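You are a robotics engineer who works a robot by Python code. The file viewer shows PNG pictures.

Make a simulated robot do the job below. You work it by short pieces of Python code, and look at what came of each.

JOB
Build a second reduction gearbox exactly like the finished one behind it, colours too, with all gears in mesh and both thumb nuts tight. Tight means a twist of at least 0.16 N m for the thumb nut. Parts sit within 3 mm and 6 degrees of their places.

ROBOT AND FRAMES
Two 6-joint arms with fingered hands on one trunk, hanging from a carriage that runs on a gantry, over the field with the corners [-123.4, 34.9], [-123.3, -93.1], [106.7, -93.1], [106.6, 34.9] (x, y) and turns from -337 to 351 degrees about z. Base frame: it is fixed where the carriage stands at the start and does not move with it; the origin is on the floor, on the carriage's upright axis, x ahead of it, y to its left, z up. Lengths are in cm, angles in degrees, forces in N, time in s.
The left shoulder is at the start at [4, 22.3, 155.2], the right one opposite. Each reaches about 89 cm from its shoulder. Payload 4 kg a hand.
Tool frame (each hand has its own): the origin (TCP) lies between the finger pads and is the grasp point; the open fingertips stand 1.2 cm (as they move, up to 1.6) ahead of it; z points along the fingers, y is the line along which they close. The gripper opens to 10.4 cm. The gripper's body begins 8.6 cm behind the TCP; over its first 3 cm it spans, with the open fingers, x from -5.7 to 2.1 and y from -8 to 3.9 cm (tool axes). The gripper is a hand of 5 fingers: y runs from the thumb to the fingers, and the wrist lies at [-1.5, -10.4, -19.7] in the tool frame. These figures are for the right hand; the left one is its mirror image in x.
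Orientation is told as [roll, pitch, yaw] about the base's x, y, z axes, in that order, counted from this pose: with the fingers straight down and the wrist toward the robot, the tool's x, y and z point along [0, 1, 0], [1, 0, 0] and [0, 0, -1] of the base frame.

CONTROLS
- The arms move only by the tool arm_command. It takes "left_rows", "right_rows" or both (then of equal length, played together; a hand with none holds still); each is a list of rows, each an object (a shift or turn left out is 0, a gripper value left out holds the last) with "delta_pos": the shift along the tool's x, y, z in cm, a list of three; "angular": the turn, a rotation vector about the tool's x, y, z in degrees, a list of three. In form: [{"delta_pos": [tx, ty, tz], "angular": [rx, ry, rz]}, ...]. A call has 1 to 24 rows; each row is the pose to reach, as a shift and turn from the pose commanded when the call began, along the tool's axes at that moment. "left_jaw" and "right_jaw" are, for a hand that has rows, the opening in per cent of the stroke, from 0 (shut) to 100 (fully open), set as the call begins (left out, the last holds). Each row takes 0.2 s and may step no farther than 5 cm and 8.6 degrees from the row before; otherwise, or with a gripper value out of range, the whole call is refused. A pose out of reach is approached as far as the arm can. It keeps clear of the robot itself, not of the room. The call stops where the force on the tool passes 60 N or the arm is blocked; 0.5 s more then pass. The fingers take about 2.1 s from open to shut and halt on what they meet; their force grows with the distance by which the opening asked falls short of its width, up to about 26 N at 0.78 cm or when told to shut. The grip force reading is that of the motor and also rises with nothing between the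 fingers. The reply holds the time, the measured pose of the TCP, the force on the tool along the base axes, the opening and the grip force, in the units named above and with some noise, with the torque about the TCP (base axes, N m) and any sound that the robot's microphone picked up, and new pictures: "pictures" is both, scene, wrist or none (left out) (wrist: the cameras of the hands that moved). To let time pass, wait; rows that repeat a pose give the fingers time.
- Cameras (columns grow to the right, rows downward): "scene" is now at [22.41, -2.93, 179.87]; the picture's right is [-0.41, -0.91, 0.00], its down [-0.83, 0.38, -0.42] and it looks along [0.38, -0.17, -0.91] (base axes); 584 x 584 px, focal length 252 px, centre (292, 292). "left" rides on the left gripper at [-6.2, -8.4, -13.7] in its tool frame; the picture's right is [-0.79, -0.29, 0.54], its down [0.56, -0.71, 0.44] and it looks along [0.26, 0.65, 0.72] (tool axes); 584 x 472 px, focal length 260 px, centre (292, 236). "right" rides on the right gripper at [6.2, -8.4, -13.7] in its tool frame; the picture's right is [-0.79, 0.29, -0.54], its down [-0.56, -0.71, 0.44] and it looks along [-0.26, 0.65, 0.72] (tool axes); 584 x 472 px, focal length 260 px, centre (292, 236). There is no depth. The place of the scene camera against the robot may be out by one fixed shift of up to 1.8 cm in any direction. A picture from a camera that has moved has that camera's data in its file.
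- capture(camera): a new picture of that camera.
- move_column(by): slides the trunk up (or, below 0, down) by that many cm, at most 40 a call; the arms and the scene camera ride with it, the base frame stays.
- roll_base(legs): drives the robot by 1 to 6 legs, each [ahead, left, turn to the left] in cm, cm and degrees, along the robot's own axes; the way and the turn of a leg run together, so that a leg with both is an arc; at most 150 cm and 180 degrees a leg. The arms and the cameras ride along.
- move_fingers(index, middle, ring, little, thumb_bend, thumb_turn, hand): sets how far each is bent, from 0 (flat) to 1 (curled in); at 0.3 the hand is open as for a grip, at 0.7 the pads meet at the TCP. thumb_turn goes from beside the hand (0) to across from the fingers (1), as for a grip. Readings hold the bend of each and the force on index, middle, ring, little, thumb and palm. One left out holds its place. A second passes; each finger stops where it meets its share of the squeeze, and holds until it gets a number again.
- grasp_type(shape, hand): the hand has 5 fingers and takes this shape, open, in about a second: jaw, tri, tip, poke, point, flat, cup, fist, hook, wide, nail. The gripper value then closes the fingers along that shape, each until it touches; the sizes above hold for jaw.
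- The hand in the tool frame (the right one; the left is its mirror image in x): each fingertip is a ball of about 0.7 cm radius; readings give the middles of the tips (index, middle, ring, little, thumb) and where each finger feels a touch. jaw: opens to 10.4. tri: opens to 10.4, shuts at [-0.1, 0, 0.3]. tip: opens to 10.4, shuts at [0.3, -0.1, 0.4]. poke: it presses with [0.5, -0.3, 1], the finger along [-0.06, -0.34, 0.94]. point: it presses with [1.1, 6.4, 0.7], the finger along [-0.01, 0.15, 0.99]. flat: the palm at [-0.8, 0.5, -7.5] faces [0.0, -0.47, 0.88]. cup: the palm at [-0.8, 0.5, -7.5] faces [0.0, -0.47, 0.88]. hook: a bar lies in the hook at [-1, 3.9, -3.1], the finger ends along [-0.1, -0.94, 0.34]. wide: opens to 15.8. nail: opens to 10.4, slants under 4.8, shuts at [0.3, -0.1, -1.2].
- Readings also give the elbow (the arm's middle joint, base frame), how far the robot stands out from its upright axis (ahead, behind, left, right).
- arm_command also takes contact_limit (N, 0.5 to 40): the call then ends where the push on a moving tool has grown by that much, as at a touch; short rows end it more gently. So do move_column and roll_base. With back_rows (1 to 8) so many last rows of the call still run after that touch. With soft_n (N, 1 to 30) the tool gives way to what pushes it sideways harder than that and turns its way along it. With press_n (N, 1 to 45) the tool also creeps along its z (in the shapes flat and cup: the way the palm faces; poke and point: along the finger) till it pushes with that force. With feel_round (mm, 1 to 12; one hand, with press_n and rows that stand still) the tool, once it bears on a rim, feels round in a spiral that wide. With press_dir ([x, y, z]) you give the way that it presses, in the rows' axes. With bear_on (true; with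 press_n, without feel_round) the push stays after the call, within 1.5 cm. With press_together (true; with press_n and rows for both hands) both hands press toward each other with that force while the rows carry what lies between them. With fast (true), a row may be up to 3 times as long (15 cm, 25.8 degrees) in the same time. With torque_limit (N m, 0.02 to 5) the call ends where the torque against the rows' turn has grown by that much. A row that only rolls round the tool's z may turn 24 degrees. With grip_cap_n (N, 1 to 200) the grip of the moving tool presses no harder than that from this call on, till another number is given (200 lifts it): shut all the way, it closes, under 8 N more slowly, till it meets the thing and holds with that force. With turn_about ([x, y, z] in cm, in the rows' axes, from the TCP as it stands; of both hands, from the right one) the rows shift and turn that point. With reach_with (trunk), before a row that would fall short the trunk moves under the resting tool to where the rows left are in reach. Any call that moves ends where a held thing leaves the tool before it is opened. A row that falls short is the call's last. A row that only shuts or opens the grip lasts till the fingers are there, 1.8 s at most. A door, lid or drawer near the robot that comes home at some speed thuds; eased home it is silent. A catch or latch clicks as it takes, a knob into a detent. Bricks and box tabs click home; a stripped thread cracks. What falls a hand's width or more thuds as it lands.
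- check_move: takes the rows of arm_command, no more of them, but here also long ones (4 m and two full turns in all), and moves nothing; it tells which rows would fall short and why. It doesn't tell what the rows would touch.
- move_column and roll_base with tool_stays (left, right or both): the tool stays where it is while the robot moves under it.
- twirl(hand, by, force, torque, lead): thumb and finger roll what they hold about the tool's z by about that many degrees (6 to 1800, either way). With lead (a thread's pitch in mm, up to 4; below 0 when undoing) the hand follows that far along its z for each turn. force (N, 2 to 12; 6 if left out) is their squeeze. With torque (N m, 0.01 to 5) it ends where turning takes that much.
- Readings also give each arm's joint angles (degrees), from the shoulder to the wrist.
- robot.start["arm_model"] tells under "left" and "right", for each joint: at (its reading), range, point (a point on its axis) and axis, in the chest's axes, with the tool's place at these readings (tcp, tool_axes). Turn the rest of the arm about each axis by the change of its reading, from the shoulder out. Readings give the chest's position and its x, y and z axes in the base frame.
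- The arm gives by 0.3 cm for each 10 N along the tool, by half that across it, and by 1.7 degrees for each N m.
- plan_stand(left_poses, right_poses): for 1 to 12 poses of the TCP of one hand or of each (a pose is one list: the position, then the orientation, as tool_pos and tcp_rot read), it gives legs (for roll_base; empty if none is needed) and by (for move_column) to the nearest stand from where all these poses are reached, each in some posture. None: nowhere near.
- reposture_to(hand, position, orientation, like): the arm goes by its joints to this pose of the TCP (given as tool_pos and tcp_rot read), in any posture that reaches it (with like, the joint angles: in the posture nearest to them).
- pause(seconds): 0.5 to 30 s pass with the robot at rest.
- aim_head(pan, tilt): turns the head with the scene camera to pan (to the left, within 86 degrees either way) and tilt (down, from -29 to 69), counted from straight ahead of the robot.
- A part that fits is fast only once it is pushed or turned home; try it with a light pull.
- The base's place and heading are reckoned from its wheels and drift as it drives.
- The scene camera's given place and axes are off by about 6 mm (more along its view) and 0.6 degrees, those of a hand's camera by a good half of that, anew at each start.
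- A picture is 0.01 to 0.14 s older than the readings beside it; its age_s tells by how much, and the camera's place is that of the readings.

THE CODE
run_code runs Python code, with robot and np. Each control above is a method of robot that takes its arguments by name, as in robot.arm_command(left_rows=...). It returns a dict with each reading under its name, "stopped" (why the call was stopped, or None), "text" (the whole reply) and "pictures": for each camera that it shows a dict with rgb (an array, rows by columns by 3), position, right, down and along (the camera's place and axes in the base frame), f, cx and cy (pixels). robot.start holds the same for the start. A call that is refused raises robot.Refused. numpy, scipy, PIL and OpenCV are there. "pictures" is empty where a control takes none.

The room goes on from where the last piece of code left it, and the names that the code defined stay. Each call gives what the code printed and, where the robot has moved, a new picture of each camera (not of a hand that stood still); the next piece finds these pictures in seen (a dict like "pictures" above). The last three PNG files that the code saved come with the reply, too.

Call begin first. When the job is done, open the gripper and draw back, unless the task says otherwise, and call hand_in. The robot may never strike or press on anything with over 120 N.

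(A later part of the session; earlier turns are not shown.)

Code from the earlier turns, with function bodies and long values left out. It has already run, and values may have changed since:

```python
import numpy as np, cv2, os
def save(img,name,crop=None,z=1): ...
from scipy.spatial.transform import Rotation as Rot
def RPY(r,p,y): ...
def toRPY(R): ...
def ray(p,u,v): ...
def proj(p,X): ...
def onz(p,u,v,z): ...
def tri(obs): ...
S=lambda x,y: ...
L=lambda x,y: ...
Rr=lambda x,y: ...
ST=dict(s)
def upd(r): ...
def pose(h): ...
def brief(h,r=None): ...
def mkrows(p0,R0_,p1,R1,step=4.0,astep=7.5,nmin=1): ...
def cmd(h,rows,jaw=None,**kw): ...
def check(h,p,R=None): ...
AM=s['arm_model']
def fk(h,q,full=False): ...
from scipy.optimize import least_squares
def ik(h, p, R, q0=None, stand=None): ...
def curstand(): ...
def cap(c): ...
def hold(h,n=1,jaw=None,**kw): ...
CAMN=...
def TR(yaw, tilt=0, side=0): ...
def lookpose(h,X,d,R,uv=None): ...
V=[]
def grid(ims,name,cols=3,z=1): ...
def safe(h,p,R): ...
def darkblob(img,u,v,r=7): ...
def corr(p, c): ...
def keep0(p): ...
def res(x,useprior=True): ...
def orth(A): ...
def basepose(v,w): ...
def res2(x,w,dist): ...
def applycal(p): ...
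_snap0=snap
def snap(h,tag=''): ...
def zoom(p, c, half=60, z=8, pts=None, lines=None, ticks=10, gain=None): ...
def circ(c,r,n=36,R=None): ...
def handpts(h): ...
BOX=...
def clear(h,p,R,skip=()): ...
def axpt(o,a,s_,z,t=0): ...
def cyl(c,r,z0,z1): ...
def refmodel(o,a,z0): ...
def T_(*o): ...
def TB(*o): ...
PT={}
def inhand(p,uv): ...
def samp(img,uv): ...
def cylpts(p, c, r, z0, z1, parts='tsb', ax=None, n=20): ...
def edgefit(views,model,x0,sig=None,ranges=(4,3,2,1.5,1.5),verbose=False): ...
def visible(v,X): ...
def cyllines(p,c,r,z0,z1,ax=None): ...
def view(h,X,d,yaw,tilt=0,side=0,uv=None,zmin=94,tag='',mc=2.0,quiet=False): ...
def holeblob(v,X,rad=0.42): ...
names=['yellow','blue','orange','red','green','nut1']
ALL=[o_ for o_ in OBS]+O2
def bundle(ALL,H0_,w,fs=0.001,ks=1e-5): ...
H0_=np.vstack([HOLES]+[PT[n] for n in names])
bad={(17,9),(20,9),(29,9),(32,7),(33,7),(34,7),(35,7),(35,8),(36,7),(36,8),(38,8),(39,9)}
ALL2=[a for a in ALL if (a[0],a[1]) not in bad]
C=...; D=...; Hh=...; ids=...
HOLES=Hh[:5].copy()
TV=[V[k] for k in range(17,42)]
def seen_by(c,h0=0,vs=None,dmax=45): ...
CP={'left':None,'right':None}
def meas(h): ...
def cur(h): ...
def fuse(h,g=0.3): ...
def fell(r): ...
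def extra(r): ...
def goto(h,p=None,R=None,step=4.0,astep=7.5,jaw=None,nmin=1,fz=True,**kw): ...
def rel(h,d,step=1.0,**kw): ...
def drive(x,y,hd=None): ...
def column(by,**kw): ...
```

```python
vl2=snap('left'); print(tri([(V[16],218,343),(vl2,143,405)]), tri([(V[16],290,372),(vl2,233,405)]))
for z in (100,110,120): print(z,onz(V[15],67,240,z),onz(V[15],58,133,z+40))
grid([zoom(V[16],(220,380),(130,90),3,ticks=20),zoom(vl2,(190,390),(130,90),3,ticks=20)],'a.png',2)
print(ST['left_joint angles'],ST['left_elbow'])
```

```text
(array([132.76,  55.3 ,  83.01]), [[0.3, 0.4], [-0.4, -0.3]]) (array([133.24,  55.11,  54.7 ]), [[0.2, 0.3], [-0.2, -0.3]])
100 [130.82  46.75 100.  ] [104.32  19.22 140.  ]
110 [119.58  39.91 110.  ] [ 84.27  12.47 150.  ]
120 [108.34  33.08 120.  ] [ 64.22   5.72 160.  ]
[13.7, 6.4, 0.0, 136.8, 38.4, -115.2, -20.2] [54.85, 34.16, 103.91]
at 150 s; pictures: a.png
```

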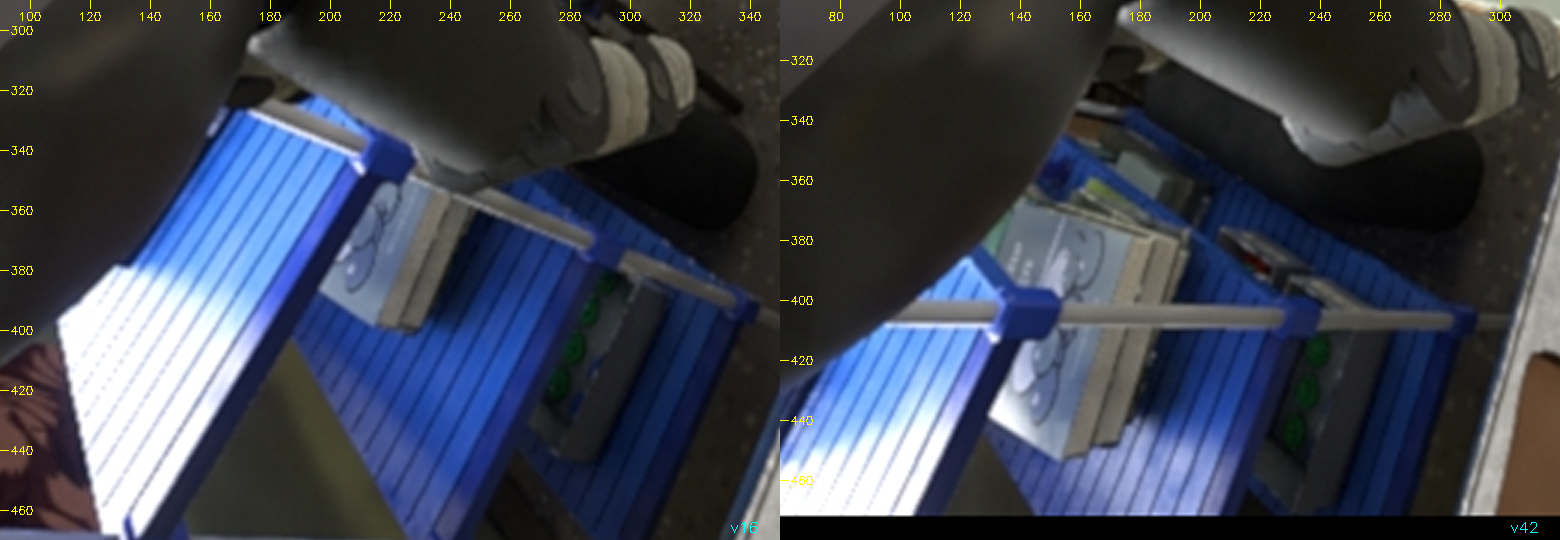

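```python
HD=-28
def standfor(X,ahead=47,lat=12,hd=None):
    a=np.radians(HD if hd is None else hd); return X[0]-ahead*np.cos(a)-lat*np.sin(a),X[1]-ahead*np.sin(a)+lat*np.cos(a)
def chest(p):
    st=curstand(); a=np.radians(st[2]); return np.array([st[0]+p[0]*np.cos(a)-p[1]*np.sin(a),st[1]+p[0]*np.sin(a)+p[1]*np.cos(a),p[2]])
column(2)
goto('left',chest([52,22,106]),TR(-40,10)); goto('right',chest([50,-20,103]),TR(50),jaw=25)
print(ST['left_elbow'],ST['right_elbow'],standfor(PT['sh1']))
drive(*standfor(PT['sh1']),HD)
c=PT['sh1']; YW=29.2
vs=[view('right',c-[0,0,2],22,75,10,0,(200,190),zmin=94.5), view('right',c-[0,0,2],24,YW,10,0,(230,190),zmin=94.5)]
vs=[v for v in vs if v]
grid([zoom(v,c-[0,0,3],50,6,lines=cyllines(v,c,.4,84,c[2])) for v in vs],'a.png',2)
```

```text
[55.82, 36.94, 106.25] [57.54, -15.64, 106.44] (np.float64(57.98626191056737), np.float64(26.19348446703173))
drive None [ 57.94  26.05 -28.07 138.05] []
skip 75 10 0 [100.65 -14.33  94.5 ] {'table': 10.6, 'ref': 22.3, 'plate': 22.7, 'tray': 1.4} [  42.98    2.14    0.     55.81   49.21 -106.41  -93.25] every row is in reach
right fingertips at the last pose, as now bent (base frame): [[100.5, -12.2, 94.5], [102.1, -12.6,
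skip 29.2 10 0 [ 89.86 -16.51  94.5 ] {'table': 10.6, 'ref': 9.9, 'plate': 7.1, 'tray': 1.4} [  6.47  16.07   0.   108.25  52.99 -82.17 -46.49] every row is in reach
right fingertips at the last pose, as now bent (base frame): [[91.2, -14.9, 94.5], [92.1, -16.4, 9
Traceback (most recent call last):
  File "code31", line 14, in <module>
    grid([zoom(v,c-[0,0,3],50,6,lines=cyllines(v,c,.4,84,c[2])) for v in vs],'a.png',2)
    ~~~~^^^^^^^^^^^^^^^^^^^^^^^^^^^^^^^^^^^^^^^^^^^^^^^^^^^^^^^^^^^^^^^^^^^^^^^^^^^^^^^
  File "code7", line 11, in grid
    H=max(i.shape[0] for i in ims);W=max(i.shape[1] for i in ims)
ValueError: max() iterable argument is empty
at 160 s; pictures: scene, right, left
```

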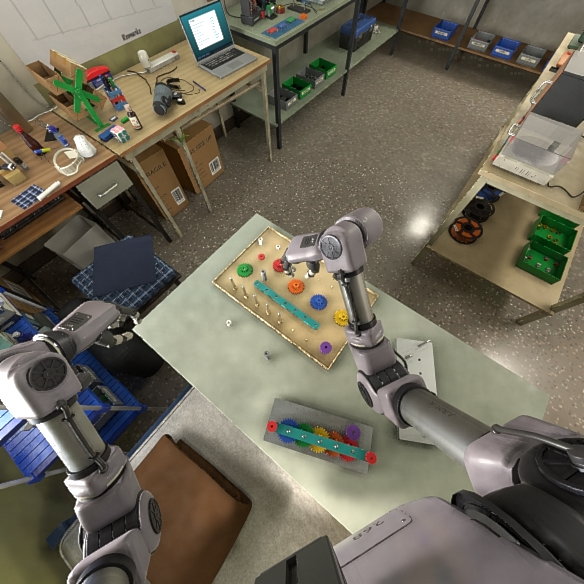

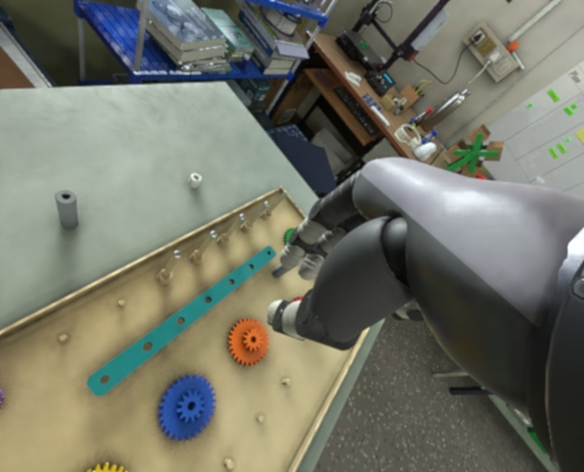

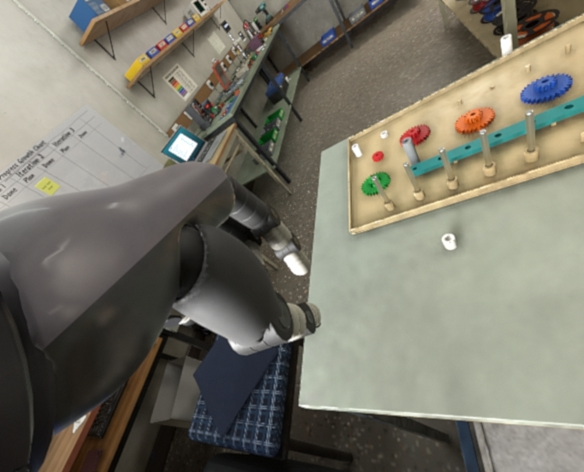

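```python
BOX['tray']=((98,-18,86),(25,18,4.1),0)
def edgescore(v,X,Tn,capg=30):
    if 'F' not in v: v['F']=cv2.GaussianBlur(v['rgb'].astype(np.float32),(0,0),0.5)
    uv=proj(v,X); t=proj(v,X+Tn*0.01)-uv; t/=np.linalg.norm(t,axis=-1)[...,None]+1e-12; nn=np.stack([-t[...,1],t[...,0]],-1)
    g=np.linalg.norm(samp(v['F'],uv+nn*.9)-samp(v['F'],uv-nn*.9),axis=-1)
    return np.sqrt(np.minimum(g,capg*3)/capg)
def coarse(views,model,x0,rng_=0.8,st=0.05):
    a=np.arange(-rng_,rng_+1e-6,st); G=np.stack(np.meshgrid(a,a,indexing='ij'),-1).reshape(-1,2); G3=np.c_[G,np.zeros(len(G))]; sc=0
    for v in views:
        X,Tn=model(v,np.array(x0,float)); ok=~inhand(v,proj(v,X)); X=X[ok];Tn=Tn[ok]
        sc=sc+edgescore(v,X[None]+G3[:,None],Tn[None]).sum(1)/len(ok)
    k=sc.argmax(); x=np.array(x0,float); x[:2]+=G[k]; return x,sc[k]/len(views)
def loccyl(vs,c,r,z0,z1,parts='fs',rng_=0.8):
    m=lambda v,x:cylpts(v,x[:2],r,z0,z1,parts,n=24)
    x,sc=coarse(vs,m,c[:2],rng_); x,info=edgefit(vs,m,x,ranges=(1.5,1.5,1.2))
    print('loc',x,'shift',x-c[:2],'score',round(sc,2),info); return np.array([x[0],x[1],z1])
vs=[view('right',c-[0,0,2],23,75,10,0,(200,190),zmin=94.5), view('right',c-[0,0,2],24,YW,10,0,(230,190),zmin=94.5)]
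vs=[v for v in vs if v]
c1=loccyl(vs,c,.39,84.6,89.9)
grid([zoom(v,c-[0,0,3],50,6,lines=cyllines(v,c1,.4,84,c[2])) for v in vs],'a.png',2)
```

```text
loc [93.83 -6.49] shift [-0.02 -0.03] score 1.09 [(43, 33, 0.36), (44, 26, 0.34)]
at 165 s; pictures: scene, right, a.png
```

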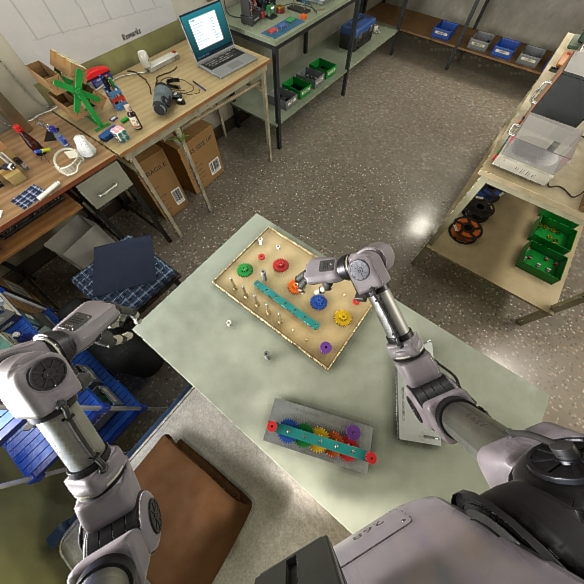

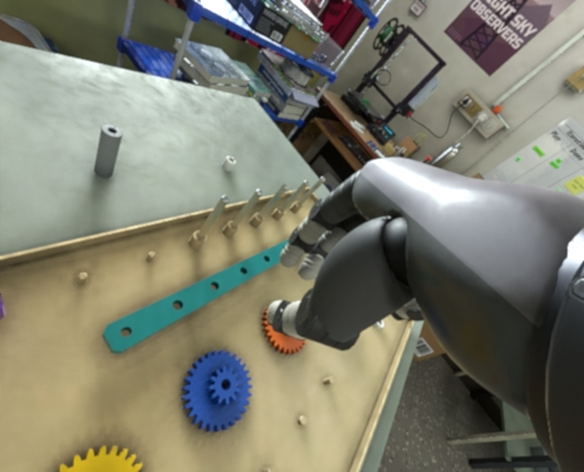

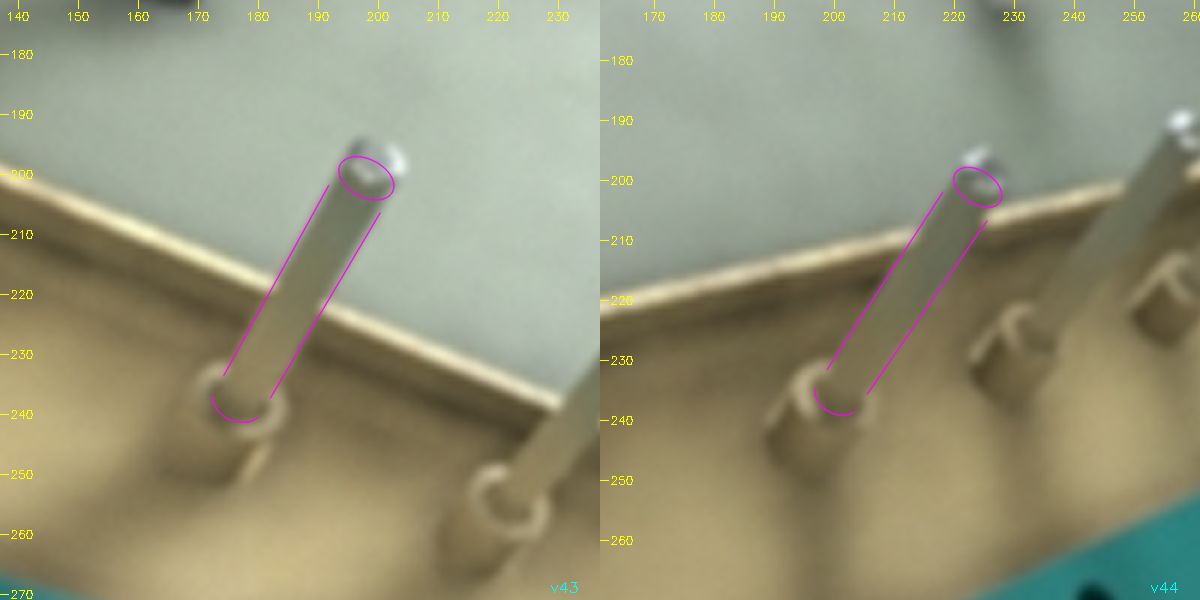

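```python
RW=TR(YW)
def tcp_for(X,off,R=None):
    R=RW if R is None else R; return np.asarray(X,float)-R@np.asarray(off,float)
def tipsb(h):
    p,R=cur(h); return p+np.array(ST[h+'_fingertips'])@R.T
g=tcp_for([c1[0],c1[1],88.7],[-0.15,-0.05,0.35])
goto('right',g+[0,0,4.5],RW,jaw=22); fuse('right',0.3)
goto('right',g,RW,step=1.5,contact_limit=4,fz=False); brief('right'); print(tipsb('right'))
v=snap('right'); save(zoom(v,[c1[0],c1[1],87.5],70,6,lines=cyllines(v,c1,.4,84,90.3),pts=tipsb('right')[[0,1,4]]),'a.png')
```

```text
["right hand out of reach, approached as far as the arm can: row 3 (row 3: the arm would meet the robot's body; short by 0.6 cm and 1.0 degrees)"]
   ["right hand out of reach, approached as far as the arm can: row 1 (row 1: the arm would meet the robot's body; short by 0.6 cm and 0.0 degrees)"]
right t 166.7 pos [93.69, -6.77, 92.95] rot [0.0, -0.5, 29.2] F [0.3, -0.8, -0.4] T [-0.03, 0.01, -0.02] w 2.29 g 0.2 ff [0.0, 0.1, 0.0, 0.0, 0.0, 0.0] stop None
[[ 95.08  -5.22  92.53]
 [ 95.85  -6.8   92.5 ]
 [ 94.25  -9.38  98.39]
 [ 94.82 -10.95  99.16]
 [ 92.05  -7.75  92.64]]
at 167 s; pictures: scene, right, a.png
```

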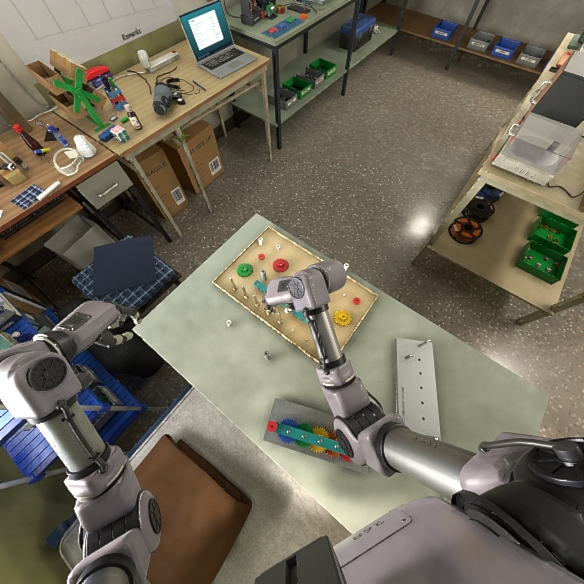

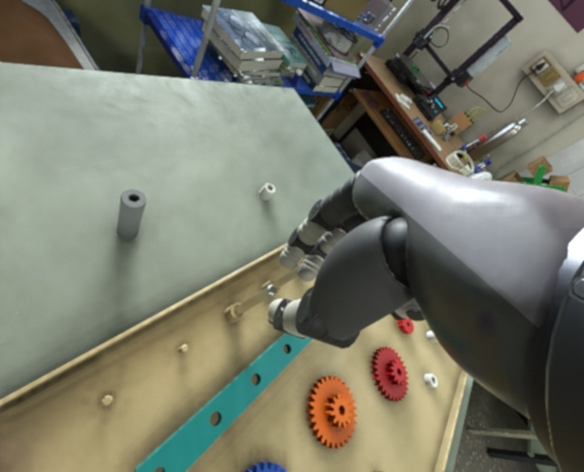

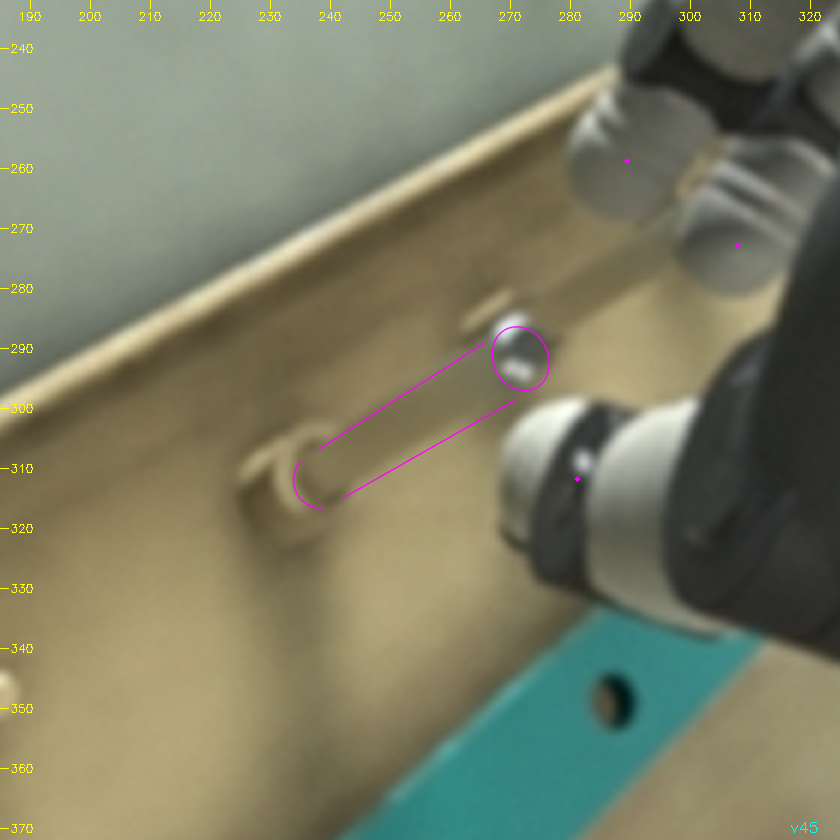

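```python
print(ST['right_joint angles'],ik('right',*cur('right')))
def standfor(X,ahead=48,lat=18,hd=None):
    a=np.radians(HD if hd is None else hd); return X[0]-ahead*np.cos(a)-lat*np.sin(a),X[1]-ahead*np.sin(a)+lat*np.cos(a)
goto('right',cur('right')[0]+[-1,-4,4],RW)
drive(*standfor(c1))
print(check('right',g,RW)[:200],check('right',g+[0,0,13],RW)[:200])
v1=view('right',c1-[0,0,2],23,75,10,0,(200,190),zmin=94.5)
goto('right',g+[0,0,5],RW); v2=snap('right')
c1=loccyl([v1,v2],c1,.39,84.6,90.1,'s')
g=tcp_for([c1[0],c1[1],88.7],[-0.15,-0.05,0.35]); goto('right',g+[0,0,4],RW)
goto('right',g,RW,step=1.5,contact_limit=4,fz=False); brief('right'); print(tipsb('right'),ST['right_joint angles'])
v=snap('right'); save(zoom(v,[c1[0],c1[1],87.5],70,6,lines=cyllines(v,c1,.4,84,90.3),pts=tipsb('right')[[0,1,4]]),'a.png')
```

```text
[8.7, -11.5, 0.0, 106.9, 19.7, -94.0, -52.4] (array([  8.88, -11.57,   0.  , 106.51,  19.61, -93.81, -52.47]), np.float64(1.3598186442966859e-14), array([ 12.19, -15.39, -32.84]))
drive None [ 59.9   31.85 -28.07 138.14] []
every row is in reach
right fingertips at the last pose, as now bent (base frame): [[95.1, -4.8, 88.6], [96.0, -6.3, 88.6], [94.5, -9.0, 94.5], [95.0, -10.5, 95.2], [92.1, -7.3, 88.7]] every row is in reach
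right fingertips at the last pose, as now bent (base frame): [[95.1, -4.8, 101.6], [96.0, -6.3, 101.6], [94.5, -9.0, 107.5], [95.0, -10.5, 108.2], [92.2, -7.3, 101.7]]
loc [93.87 -6.55] shift [ 0.04 -0.06] score 1.15 [(46, 23, 0.35), (47, 23, 0.27)]
right t 175.7 pos [93.89, -6.27, 88.97] rot [0.0, 0.2, 29.1] F [-0.5, -0.1, -0.1] T [-0.01, -0.01, 0.03] w 2.29 g 0.1 ff [0.1, 0.0, 0.0, 0.0, 0.0, 0.1] stop None
[[ 95.24  -4.82  88.62]
 [ 96.02  -6.4   88.59]
 [ 94.47  -8.96  94.5 ]
 [ 95.04 -10.51  95.28]
 [ 92.22  -7.35  88.76]] [9.2, -0.5, 0.0, 99.9, 29.8, -87.5, -52.8]
at 176 s; pictures: scene, right, left, a.png
```

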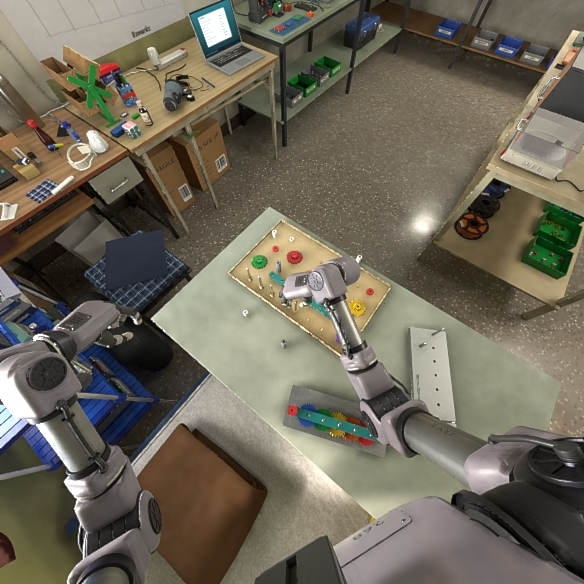

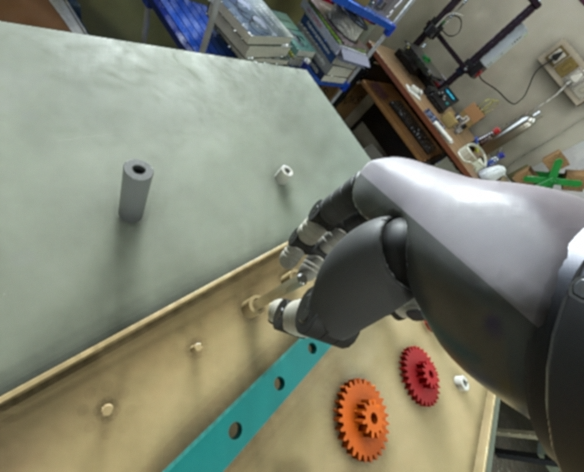

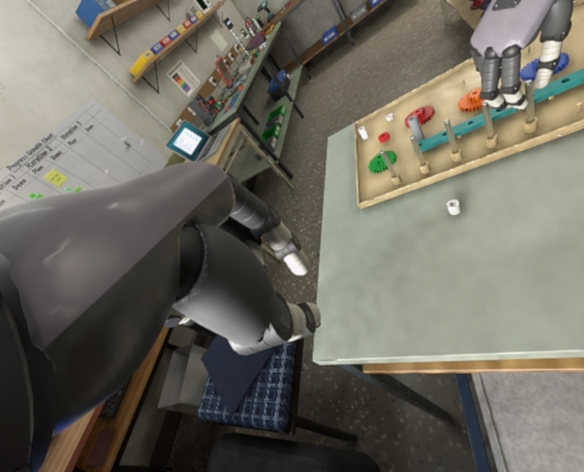

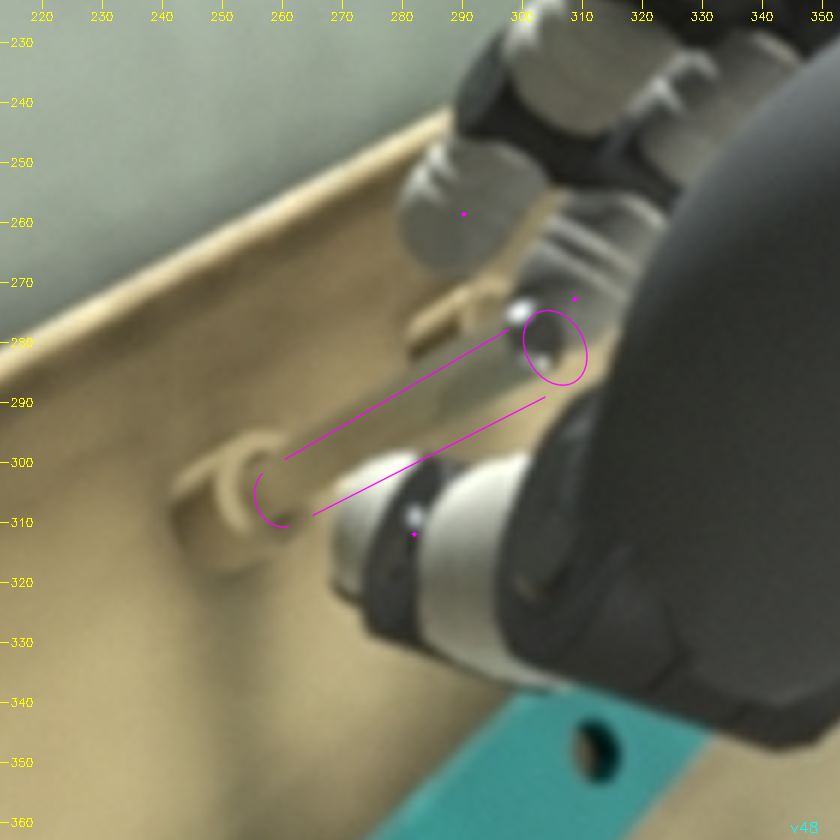

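```python
def hand(h='right'):
    t=np.array(ST[h+'_fingertips']); print('  tips',t[0],t[1],t[4],'w',ST[h+'_width'],'g',ST[h+'_grasp_force'],'ff',ST[h+'_finger forces'],'F',ST[h+'_force'],'T',ST[h+'_ft_torque'],[ (k,ST[k]) for k in ST if 'touch' in k and h in k])
r=hold('right',1,jaw=0,grip_cap_n=14); hand(); print(extra(r))
r=hold('right',3); hand(); print(r['text'])
va=snap('right')
rel('right',[0,0,2.4],step=0.6,contact_limit=8); hand()
rel('right',[0,0,5],step=1.5); hand()
vb=snap('right'); vl=snap('left')
def tool2w(v,x,h='right'): 
    return v['pt']+np.asarray(x,float)@v['Rt'].T
ims=[]
for v in(va,vb):
    a=tool2w(v,[-.15,-.05,-1.2]); ims.append(zoom(v,(275,295),55,7,lines=cyllines(v,a,.4,a[2]-8,a[2]),pts=tool2w(v,v['tips']['right'][[0,1,4]])))
grid(ims,'a.png',2)
```

```text
tips [0.57 0.12 0.26] [-1.02  0.55  0.42] [ 0.14 -0.73  0.18] w 0.05 g 9.5 ff [6.7, 10.0, 0.1, 0.1, 8.7, 0.0] F [-0.1, 0.2, -0.6] T [0.0, -0.01, 0.02] [('right_touch', [[0.11, 0.08, 0.4], [-0.6, 0.37, 0.41], None, None, [-0.02, -0.19, 0.17]])]
[]
  tips [0.57 0.12 0.26] [-1.02  0.55  0.42] [ 0.14 -0.73  0.18] w 0.0 g 10.1 ff [5.5, 9.5, 0.1, 0.0, 8.0, 0.0] F [0.0, 0.8, 0.4] T [-0.03, 0.0, -0.01] [('right_touch', [[0.08, 0.13, 0.36], [-0.62, 0.39, 0.39], None, None, [-0.12, -0.23, 0.25]])]
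time: 178.2
left_tool_pos: [116.29, 26.9, 106.12]
left_tcp_rot: [0.1, -9.8, -68.1]
left_force: [0.5, 0.1, -0.5]
left_mean force: [-0.01, -0.14, 0.02]
left_ft_torque: [-0.03, -0.01, -0.03]
left_width: 2.2
left_grasp_force: 0.1
left_shape: tip
left_bend: [0.63, 0.93, 0.95, 0.96, 0.62, 1.0]
left_finger forces: [0.1, 0.0, 0.0, 0.1, 0.0, 0.1]
left_fingertips: [[-0.76, 1.66, 0.4], [1.0, -0.38, -4.75], [2.55, -0.71, -5.45], [4.19, -1.0, -6.11], [0.03, -1.97, 0.26]]
left_joint angles: [15.3, 11.0, 0.0, 119.0, 37.8, -91.5, -23.0]
left_elbow: [87.55, 49.62, 106.19]
right_tool_pos: [93.91, -6.24, 88.95]
right_tcp_rot: [0.0, 0.2, 29.1]
right_force: [0.0, 0.8, 0.4]
right_mean force: [-0.15, 0.18, -0.19]
right_ft_torque: [-0.03, 0.0, -0.01]
right_width: 0.0
right_grasp_force: 10.1
right_shape: tri
right_bend: [0.71, 0.7, 1.0, 1.0, 0.69, 1.0]
right_finger forces: [5.5, 9.5, 0.1, 0.0, 8.0, 0.0]
right_fingertips: [[0.57, 0.12, 0.26], [-1.02, 0.55, 0.42], [-2.64, -0.49, -6.54], [-4.18, -0.68, -7.0], [0.14, -0.73, 0.18]]
right_touch: [[0.08, 0.13, 0.36], [-0.62, 0.39, 0.39], -, -, [-0.12, -0.23, 0.25]]
right_joint angles: [9.2, -0.5, 0.0, 99.9, 29.8, -87.5, -52.8]
right_elbow: [60.65, 6.57, 104.55]
right joints allow a turn about the tool's z of: [30.0, -50.0]
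trunk travel left (down, up): [-55.4, 24.6]
robot x, y, heading: [59.8, 31.73, -28.1]
stands out: [56.8, 9.4, 37.0, 32.2]
chest position: [59.92, 31.9, 138.14]
chest axes: [[0.8823, -0.4706, 0.0], [0.4706, 0.8823, 0.0], [0.0, 0.0, 1.0]]
head pan, tilt: [-24.5, 65.2]
  tips [0.57 0.12 0.26] [-1.02  0.55  0.42] [-0.03 -0.71  0.21] w 0.0 g 9.8 ff [4.5, 9.5, 0.1, 0.1, 8.4, 0.1] F [0.1, 1.2, -0.7] T [-0.04, 0.02, -0.01] [('right_touch', [[0.19, 0.1, 0.29], [-0.65, 0.45, 0.46], None, None, [-0.1, -0.14, 0.29]])]
  tips [0.57 0.12 0.26] [-1.02  0.55  0.42] [-0.03 -0.71  0.21] w 0.0 g 9.9 ff [3.5, 9.6, 0.1, 0.0, 8.1, 0.0] F [-0.1, -0.5, -0.3] T [0.01, -0.04, 0.0] [('right_touch', [[0.06, 0.18, 0.45], [-0.6, 0.46, 0.35], None, None, [-0.17, -0.22, 0.27]])]
at 181 s; pictures: scene, right, a.png
```

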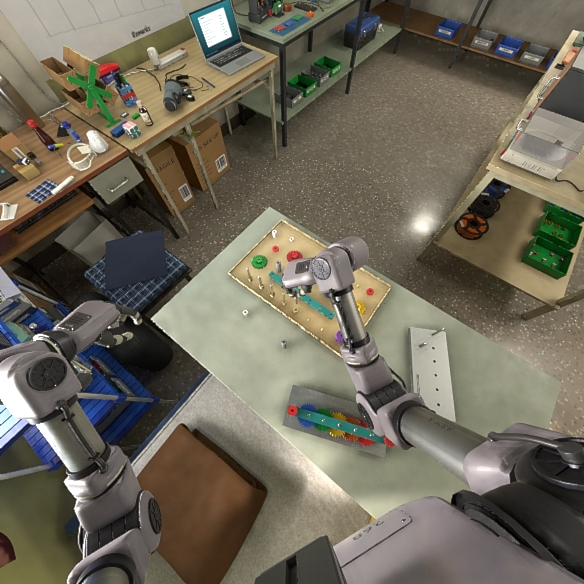

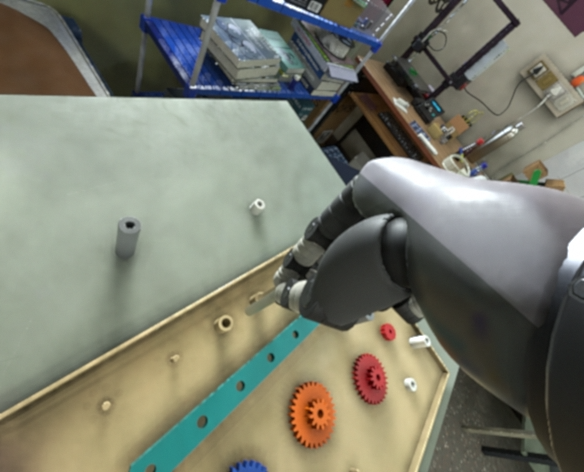

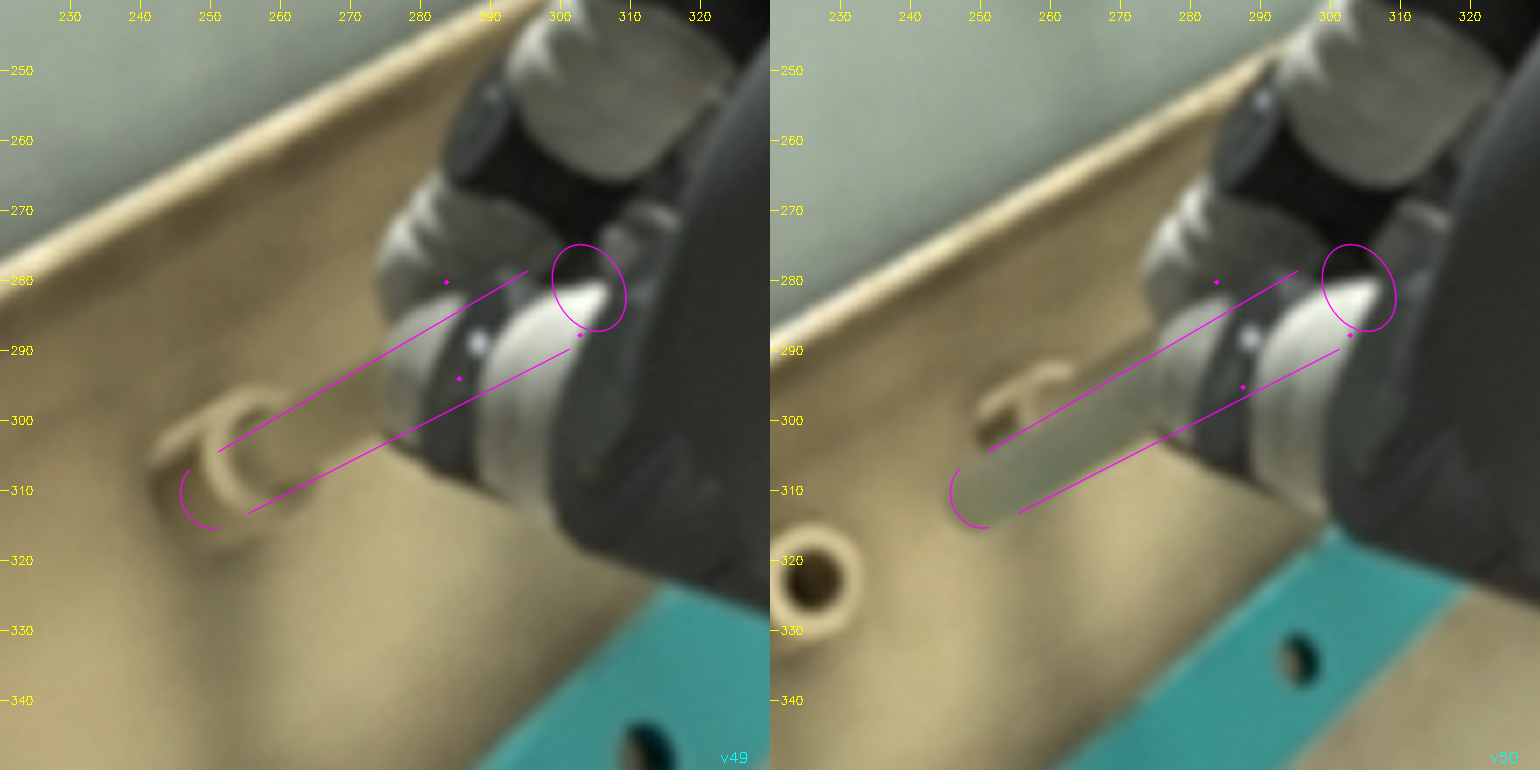

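```python
goto('right',cur('right')[0]+[-1,-3,6],RW); hand()
A=HOLES.copy()
drive(*standfor(A[0],52,14)); hand()
def plateloc(vs,which=range(5),A0=None):
    A0=A if A0 is None else A0; obs=[]
    for v in vs:
        for i in which:
            if all(visible(v,a) for a in circ(A0[i],0.7,6)):
                b=holeblob(v,A0[i],0.6)
                if b: obs.append((v,i,np.array(b[:2])))
    def tf(x,X):
        c=HOLES[2]; return (np.asarray(X)-c)@Rot.from_euler('z',x[2],degrees=True).as_matrix().T+c+[x[0],x[1],0]
    o=least_squares(lambda x:np.r_[np.concatenate([proj(v,tf(x,HOLES[i]))-uv for v,i,uv in obs])/.3,x[2]/1.0],[0,0,0],loss='soft_l1')
    print('plate',o.x,[(v['id'],i,np.round(proj(v,tf(o.x,HOLES[i]))-uv,1).tolist()) for v,i,uv in obs]); return tf(o.x,HOLES),o.x
print(check('right',A[0]+[0,0,8],RW)[:100],check('right',A[0]+[0,0,16],RW)[:100])
goto('right',A[0]+[-2,-3,17],RW); v1=snap('right'); A,xo=plateloc([v1])
for yaw,tilt,side,d,uv in[(-70,25,0,30,(420,170)),(-80,25,0,30,(400,170)),(-90,25,0,30,(400,170)),(-70,25,0,34,(420,170)),(-85,25,0,34,(400,170)),(-85,10,0,34,(400,100))]:
    p,R=lookpose('left',A[0]+[0,0,3],d,TR(yaw,tilt,side),uv); q,e,el=ik('left',p,R); print('  L',yaw,tilt,p,p+R@CAMN['left'][0],q,round(e,2),{k:float(a) for k,a in clear('left',p,R).items()},check('left',p,R)[:60])
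```

```text
tips [0.52 0.19 0.22] [-1.02  0.55  0.42] [-0.03 -0.71  0.21] w 0.0 g 9.8 ff [3.9, 10.9, 0.0, 0.1, 8.1, 0.0] F [0.7, 0.6, -0.3] T [-0.02, 0.04, -0.03] [('right_touch', [[0.21, 0.16, 0.48], [-0.55, 0.41, 0.4], None, None, [-0.2, -0.24, 0.26]])]
drive None [ 13.01  14.25 -28.08 138.01] []
  tips [0.63 0.12 0.3 ] [-1.02  0.55  0.42] [-0.04 -0.6   0.13] w 0.0 g 10.0 ff [4.2, 9.0, 0.0, 0.0, 8.0, 0.0] F [0.5, -0.2, 0.2] T [0.0, 0.01, 0.01] [('right_touch', [[0.06, 0.16, 0.65], [-0.56, 0.4, 0.4], None, None, [-0.13, -0.05, 0.26]])]
every row is in reach
right fingertips at the last pose, as now bent (base frame): [[52.2, -21.7, 91 every row is in reach
right fingertips at the last pose, as now bent (base frame): [[52.2, -21.7, 99
plate [ 0.05 -0.11 -0.03] [(52, 0, [-0.1, -0.0]), (52, 1, [-0.0, 0.0]), (52, 2, [0.0, -0.1]), (52, 3, [0.0, 0.1]), (52, 4, [0.0, 0.0])]
  L -70 25 [60.62 -5.95 91.2 ] [ 50.21   4.53 100.06] [  1.34 -16.92   0.   101.82  29.31 -59.87 -53.49] 0.0 {'table': 6.8, 'ref': 3.3, 'plate': 7.2, 'tray': 9.5} left hand would fall short: row 1 (row 1: the arm would meet
  L -80 25 [61.79 -7.09 90.29] [53.35  5.03 99.16] [  7.73 -11.78   0.    94.28  39.08 -64.84 -59.46] 0.0 {'table': 5.8, 'ref': 4.1, 'plate': 7.1, 'tray': 7.6} every row is in reach
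left fingertips at the last pose, as n
  L -90 25 [64.29 -8.95 90.29] [58.09  4.46 99.16] [ 17.72  -7.94   0.    82.1   47.49 -69.91 -66.33] 0.0 {'table': 5.8, 'ref': 5.3, 'plate': 8.1, 'tray': 5.7} every row is in reach
left fingertips at the last pose, as n
  L -70 25 [60.32 -2.36 92.95] [ 49.91   8.11 101.82] [ -1.7  -13.11   0.   109.31  31.83 -63.65 -50.6 ] 0.0 {'table': 8.5, 'ref': 1.7, 'plate': 8.8, 'tray': 10.9} left hand would fall short: row 1 (row 1: the arm would meet
  L -85 25 [63.52 -4.34 91.92] [ 56.17   8.47 100.79] [ 10.15  -5.04   0.    95.36  46.94 -70.56 -59.44] 0.0 {'table': 7.5, 'ref': 3.8, 'plate': 10.1, 'tray': 7.6} every row is in reach
left fingertips at the last pose, as n
  L -85 10 [67.19 -3.1  90.32] [ 60.09   6.97 102.36] [ 19.21  -6.73   0.    85.56  32.04 -77.45 -55.58] 0.0 {'table': 6.4, 'ref': 4.6, 'plate': 12.9, 'tray': 4.3} every row is in reach
left fingertips at the last pose, as n
at 186 s; pictures: scene, right, left
```

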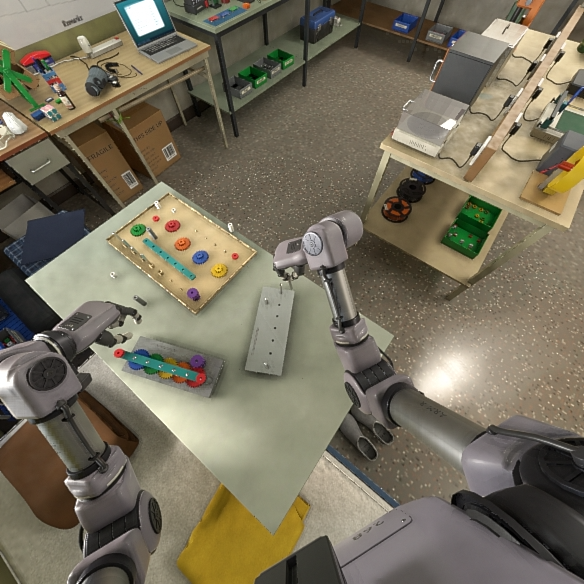

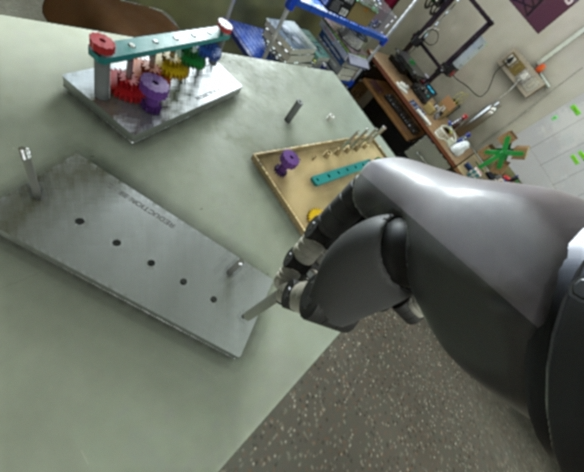

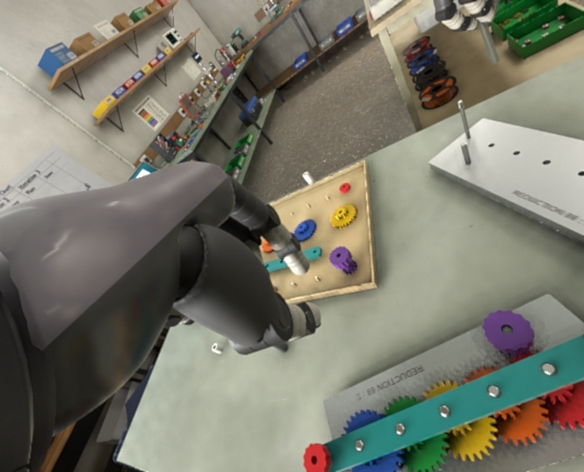

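```python
ux=(HOLES[4]-HOLES[0]); ux[2]=0; ux/=np.linalg.norm(ux); uy=np.array([ux[1],-ux[0],0]); print(np.degrees(np.arctan2(ux[1],ux[0])),uy)
PV=V[:11]; ZP=83.9; PL={}
for n,c,r,zt in(('studA',HOLES[0]-ux*4.3,.3,91.2),('studB',HOLES[4]+ux*4.3,.3,91.2),('pin',onz(V[6],255,162,ZP),.4,87.5)):
    vs=[v for v in PV if visible(v,c) and visible(v,[c[0],c[1],zt])]
    c=loccyl(vs,c,r,ZP,zt-1,'s',0.6)
    x,info=edgefit(vs,lambda v,x:cylpts(v,x[:2],x[3],ZP,x[2],'fs'),[c[0],c[1],zt,r],[1,1,1,.1]); PL[n]=x[:3]; print(n,x,'along',(x[:3]-HOLES[0])@ux,'across',(x[:3]-HOLES[0])@uy)
grid([zoom(V[k],PL[n]-[0,0,2.5],(35,45),5,lines=cyllines(V[k],PL[n],.3 if n!='pin' else .4,ZP,PL[n][2]),ticks=0) for k,n in((1,'studA'),(6,'studA'),(2,'studB'),(8,'studB'),(6,'pin'))],'b.png',5)
def pathclear(h,p,R,skip=(),n=6):
    p0,Ra=cur(h); rv=Rot.from_matrix(Ra.T@R).as_rotvec()
    return min(min(clear(h,p0+(p-p0)*t,Ra@Rot.from_rotvec(rv*t).as_matrix(),skip).values()) for t in np.linspace(0,1,n)[1:])
def sgoto(h,p,R,mc=2.0,skip=(),**kw):
    c=pathclear(h,np.asarray(p,float),R,skip); ok,t=safe(h,p,R)
    if c<mc or not ok: raise RuntimeError('unsafe %s %s'%(c,t[:200]))
    return goto(h,p,R,**kw)
p,R=lookpose('left',A[0]+[0,0,3],30,TR(-90,25),(400,170))
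sgoto('left',[p[0]+1,p[1]+4,101],R); sgoto('left',p,R)
TIP=np.array([-.15,-.05,6.8])
goto('right',tcp_for(A[0]+[0,0,9],TIP),RW); goto('right',tcp_for(A[0]+[0,0,1.0],TIP),RW,step=2,contact_limit=4); hand()
vr=snap('right'); vl=snap('left')
def rodlines(v,top,bot,r):
    ax=top-bot; L_=np.linalg.norm(ax); return cyllines(v,top,r,top[2]-L_,top[2],ax/L_)
tip=tool2w(vr,TIP); top=tool2w(vr,TIP-[0,0,8])
grid([zoom(v,tip+[0,0,2],50,7,lines=rodlines(v,top,tip,.4)+[circ(a,.42) for a in A]) for v in(vr,vl)],'a.png',2)
```

```text
118.97998257721959 [0.87 0.48 0.  ]
loc [ 54.44 -25.92] shift [-0.05  0.07] score 1.25 [(0, 24, 0.45), (1, 20, 0.36), (3, 23, 0.32), (4, 13, 0.44), (6, 23, 0.35), (7, 20, 0.31), (8, 23, 0.28), (9, 24, 0.33), (10, 20, 0.27)]
studA [ 54.44 -25.93  91.06   0.27] along -4.217150173944445 across -0.016007182751624213
loc [42.53 -4.38] shift [ 0.04 -0.06] score 1.16 [(3, 22, 0.3), (5, 16, 0.35), (7, 24, 0.26), (8, 24, 0.31), (9, 22, 0.25), (10, 24, 0.3)]
studB [42.52 -4.4  90.91  0.28] along 20.384567979581792 across -0.015117721914117373
loc [ 55.95 -20.27] shift [-0.12  0.1 ] score 1.52 [(0, 24, 0.34), (1, 24, 0.27), (2, 24, 0.43), (3, 24, 0.45), (4, 15, 0.23), (5, 24, 0.35), (6, 24, 0.42), (7, 24, 0.16), (8, 24, 0.35), (9, 24, 0.25), (10, 24, 0.23)]
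pin [ 55.94 -20.27  87.37   0.37] along 0.008364205856546904 across 4.038408642706848
  tips [0.49 0.   0.19] [-1.02  0.55  0.42] [ 0.02 -0.67  0.24] w 0.03 g 9.6 ff [7.2, 10.1, 0.1, 0.1, 8.3, 0.0] F [-0.2, -0.1, -0.1] T [0.02, -0.02, 0.04] [('right_touch', [[0.21, 0.01, 0.44], [-0.61, 0.39, 0.34], None, None, [-0.07, -0.05, 0.1]])]
at 193 s; pictures: scene, right, left, b.png, a.png
```

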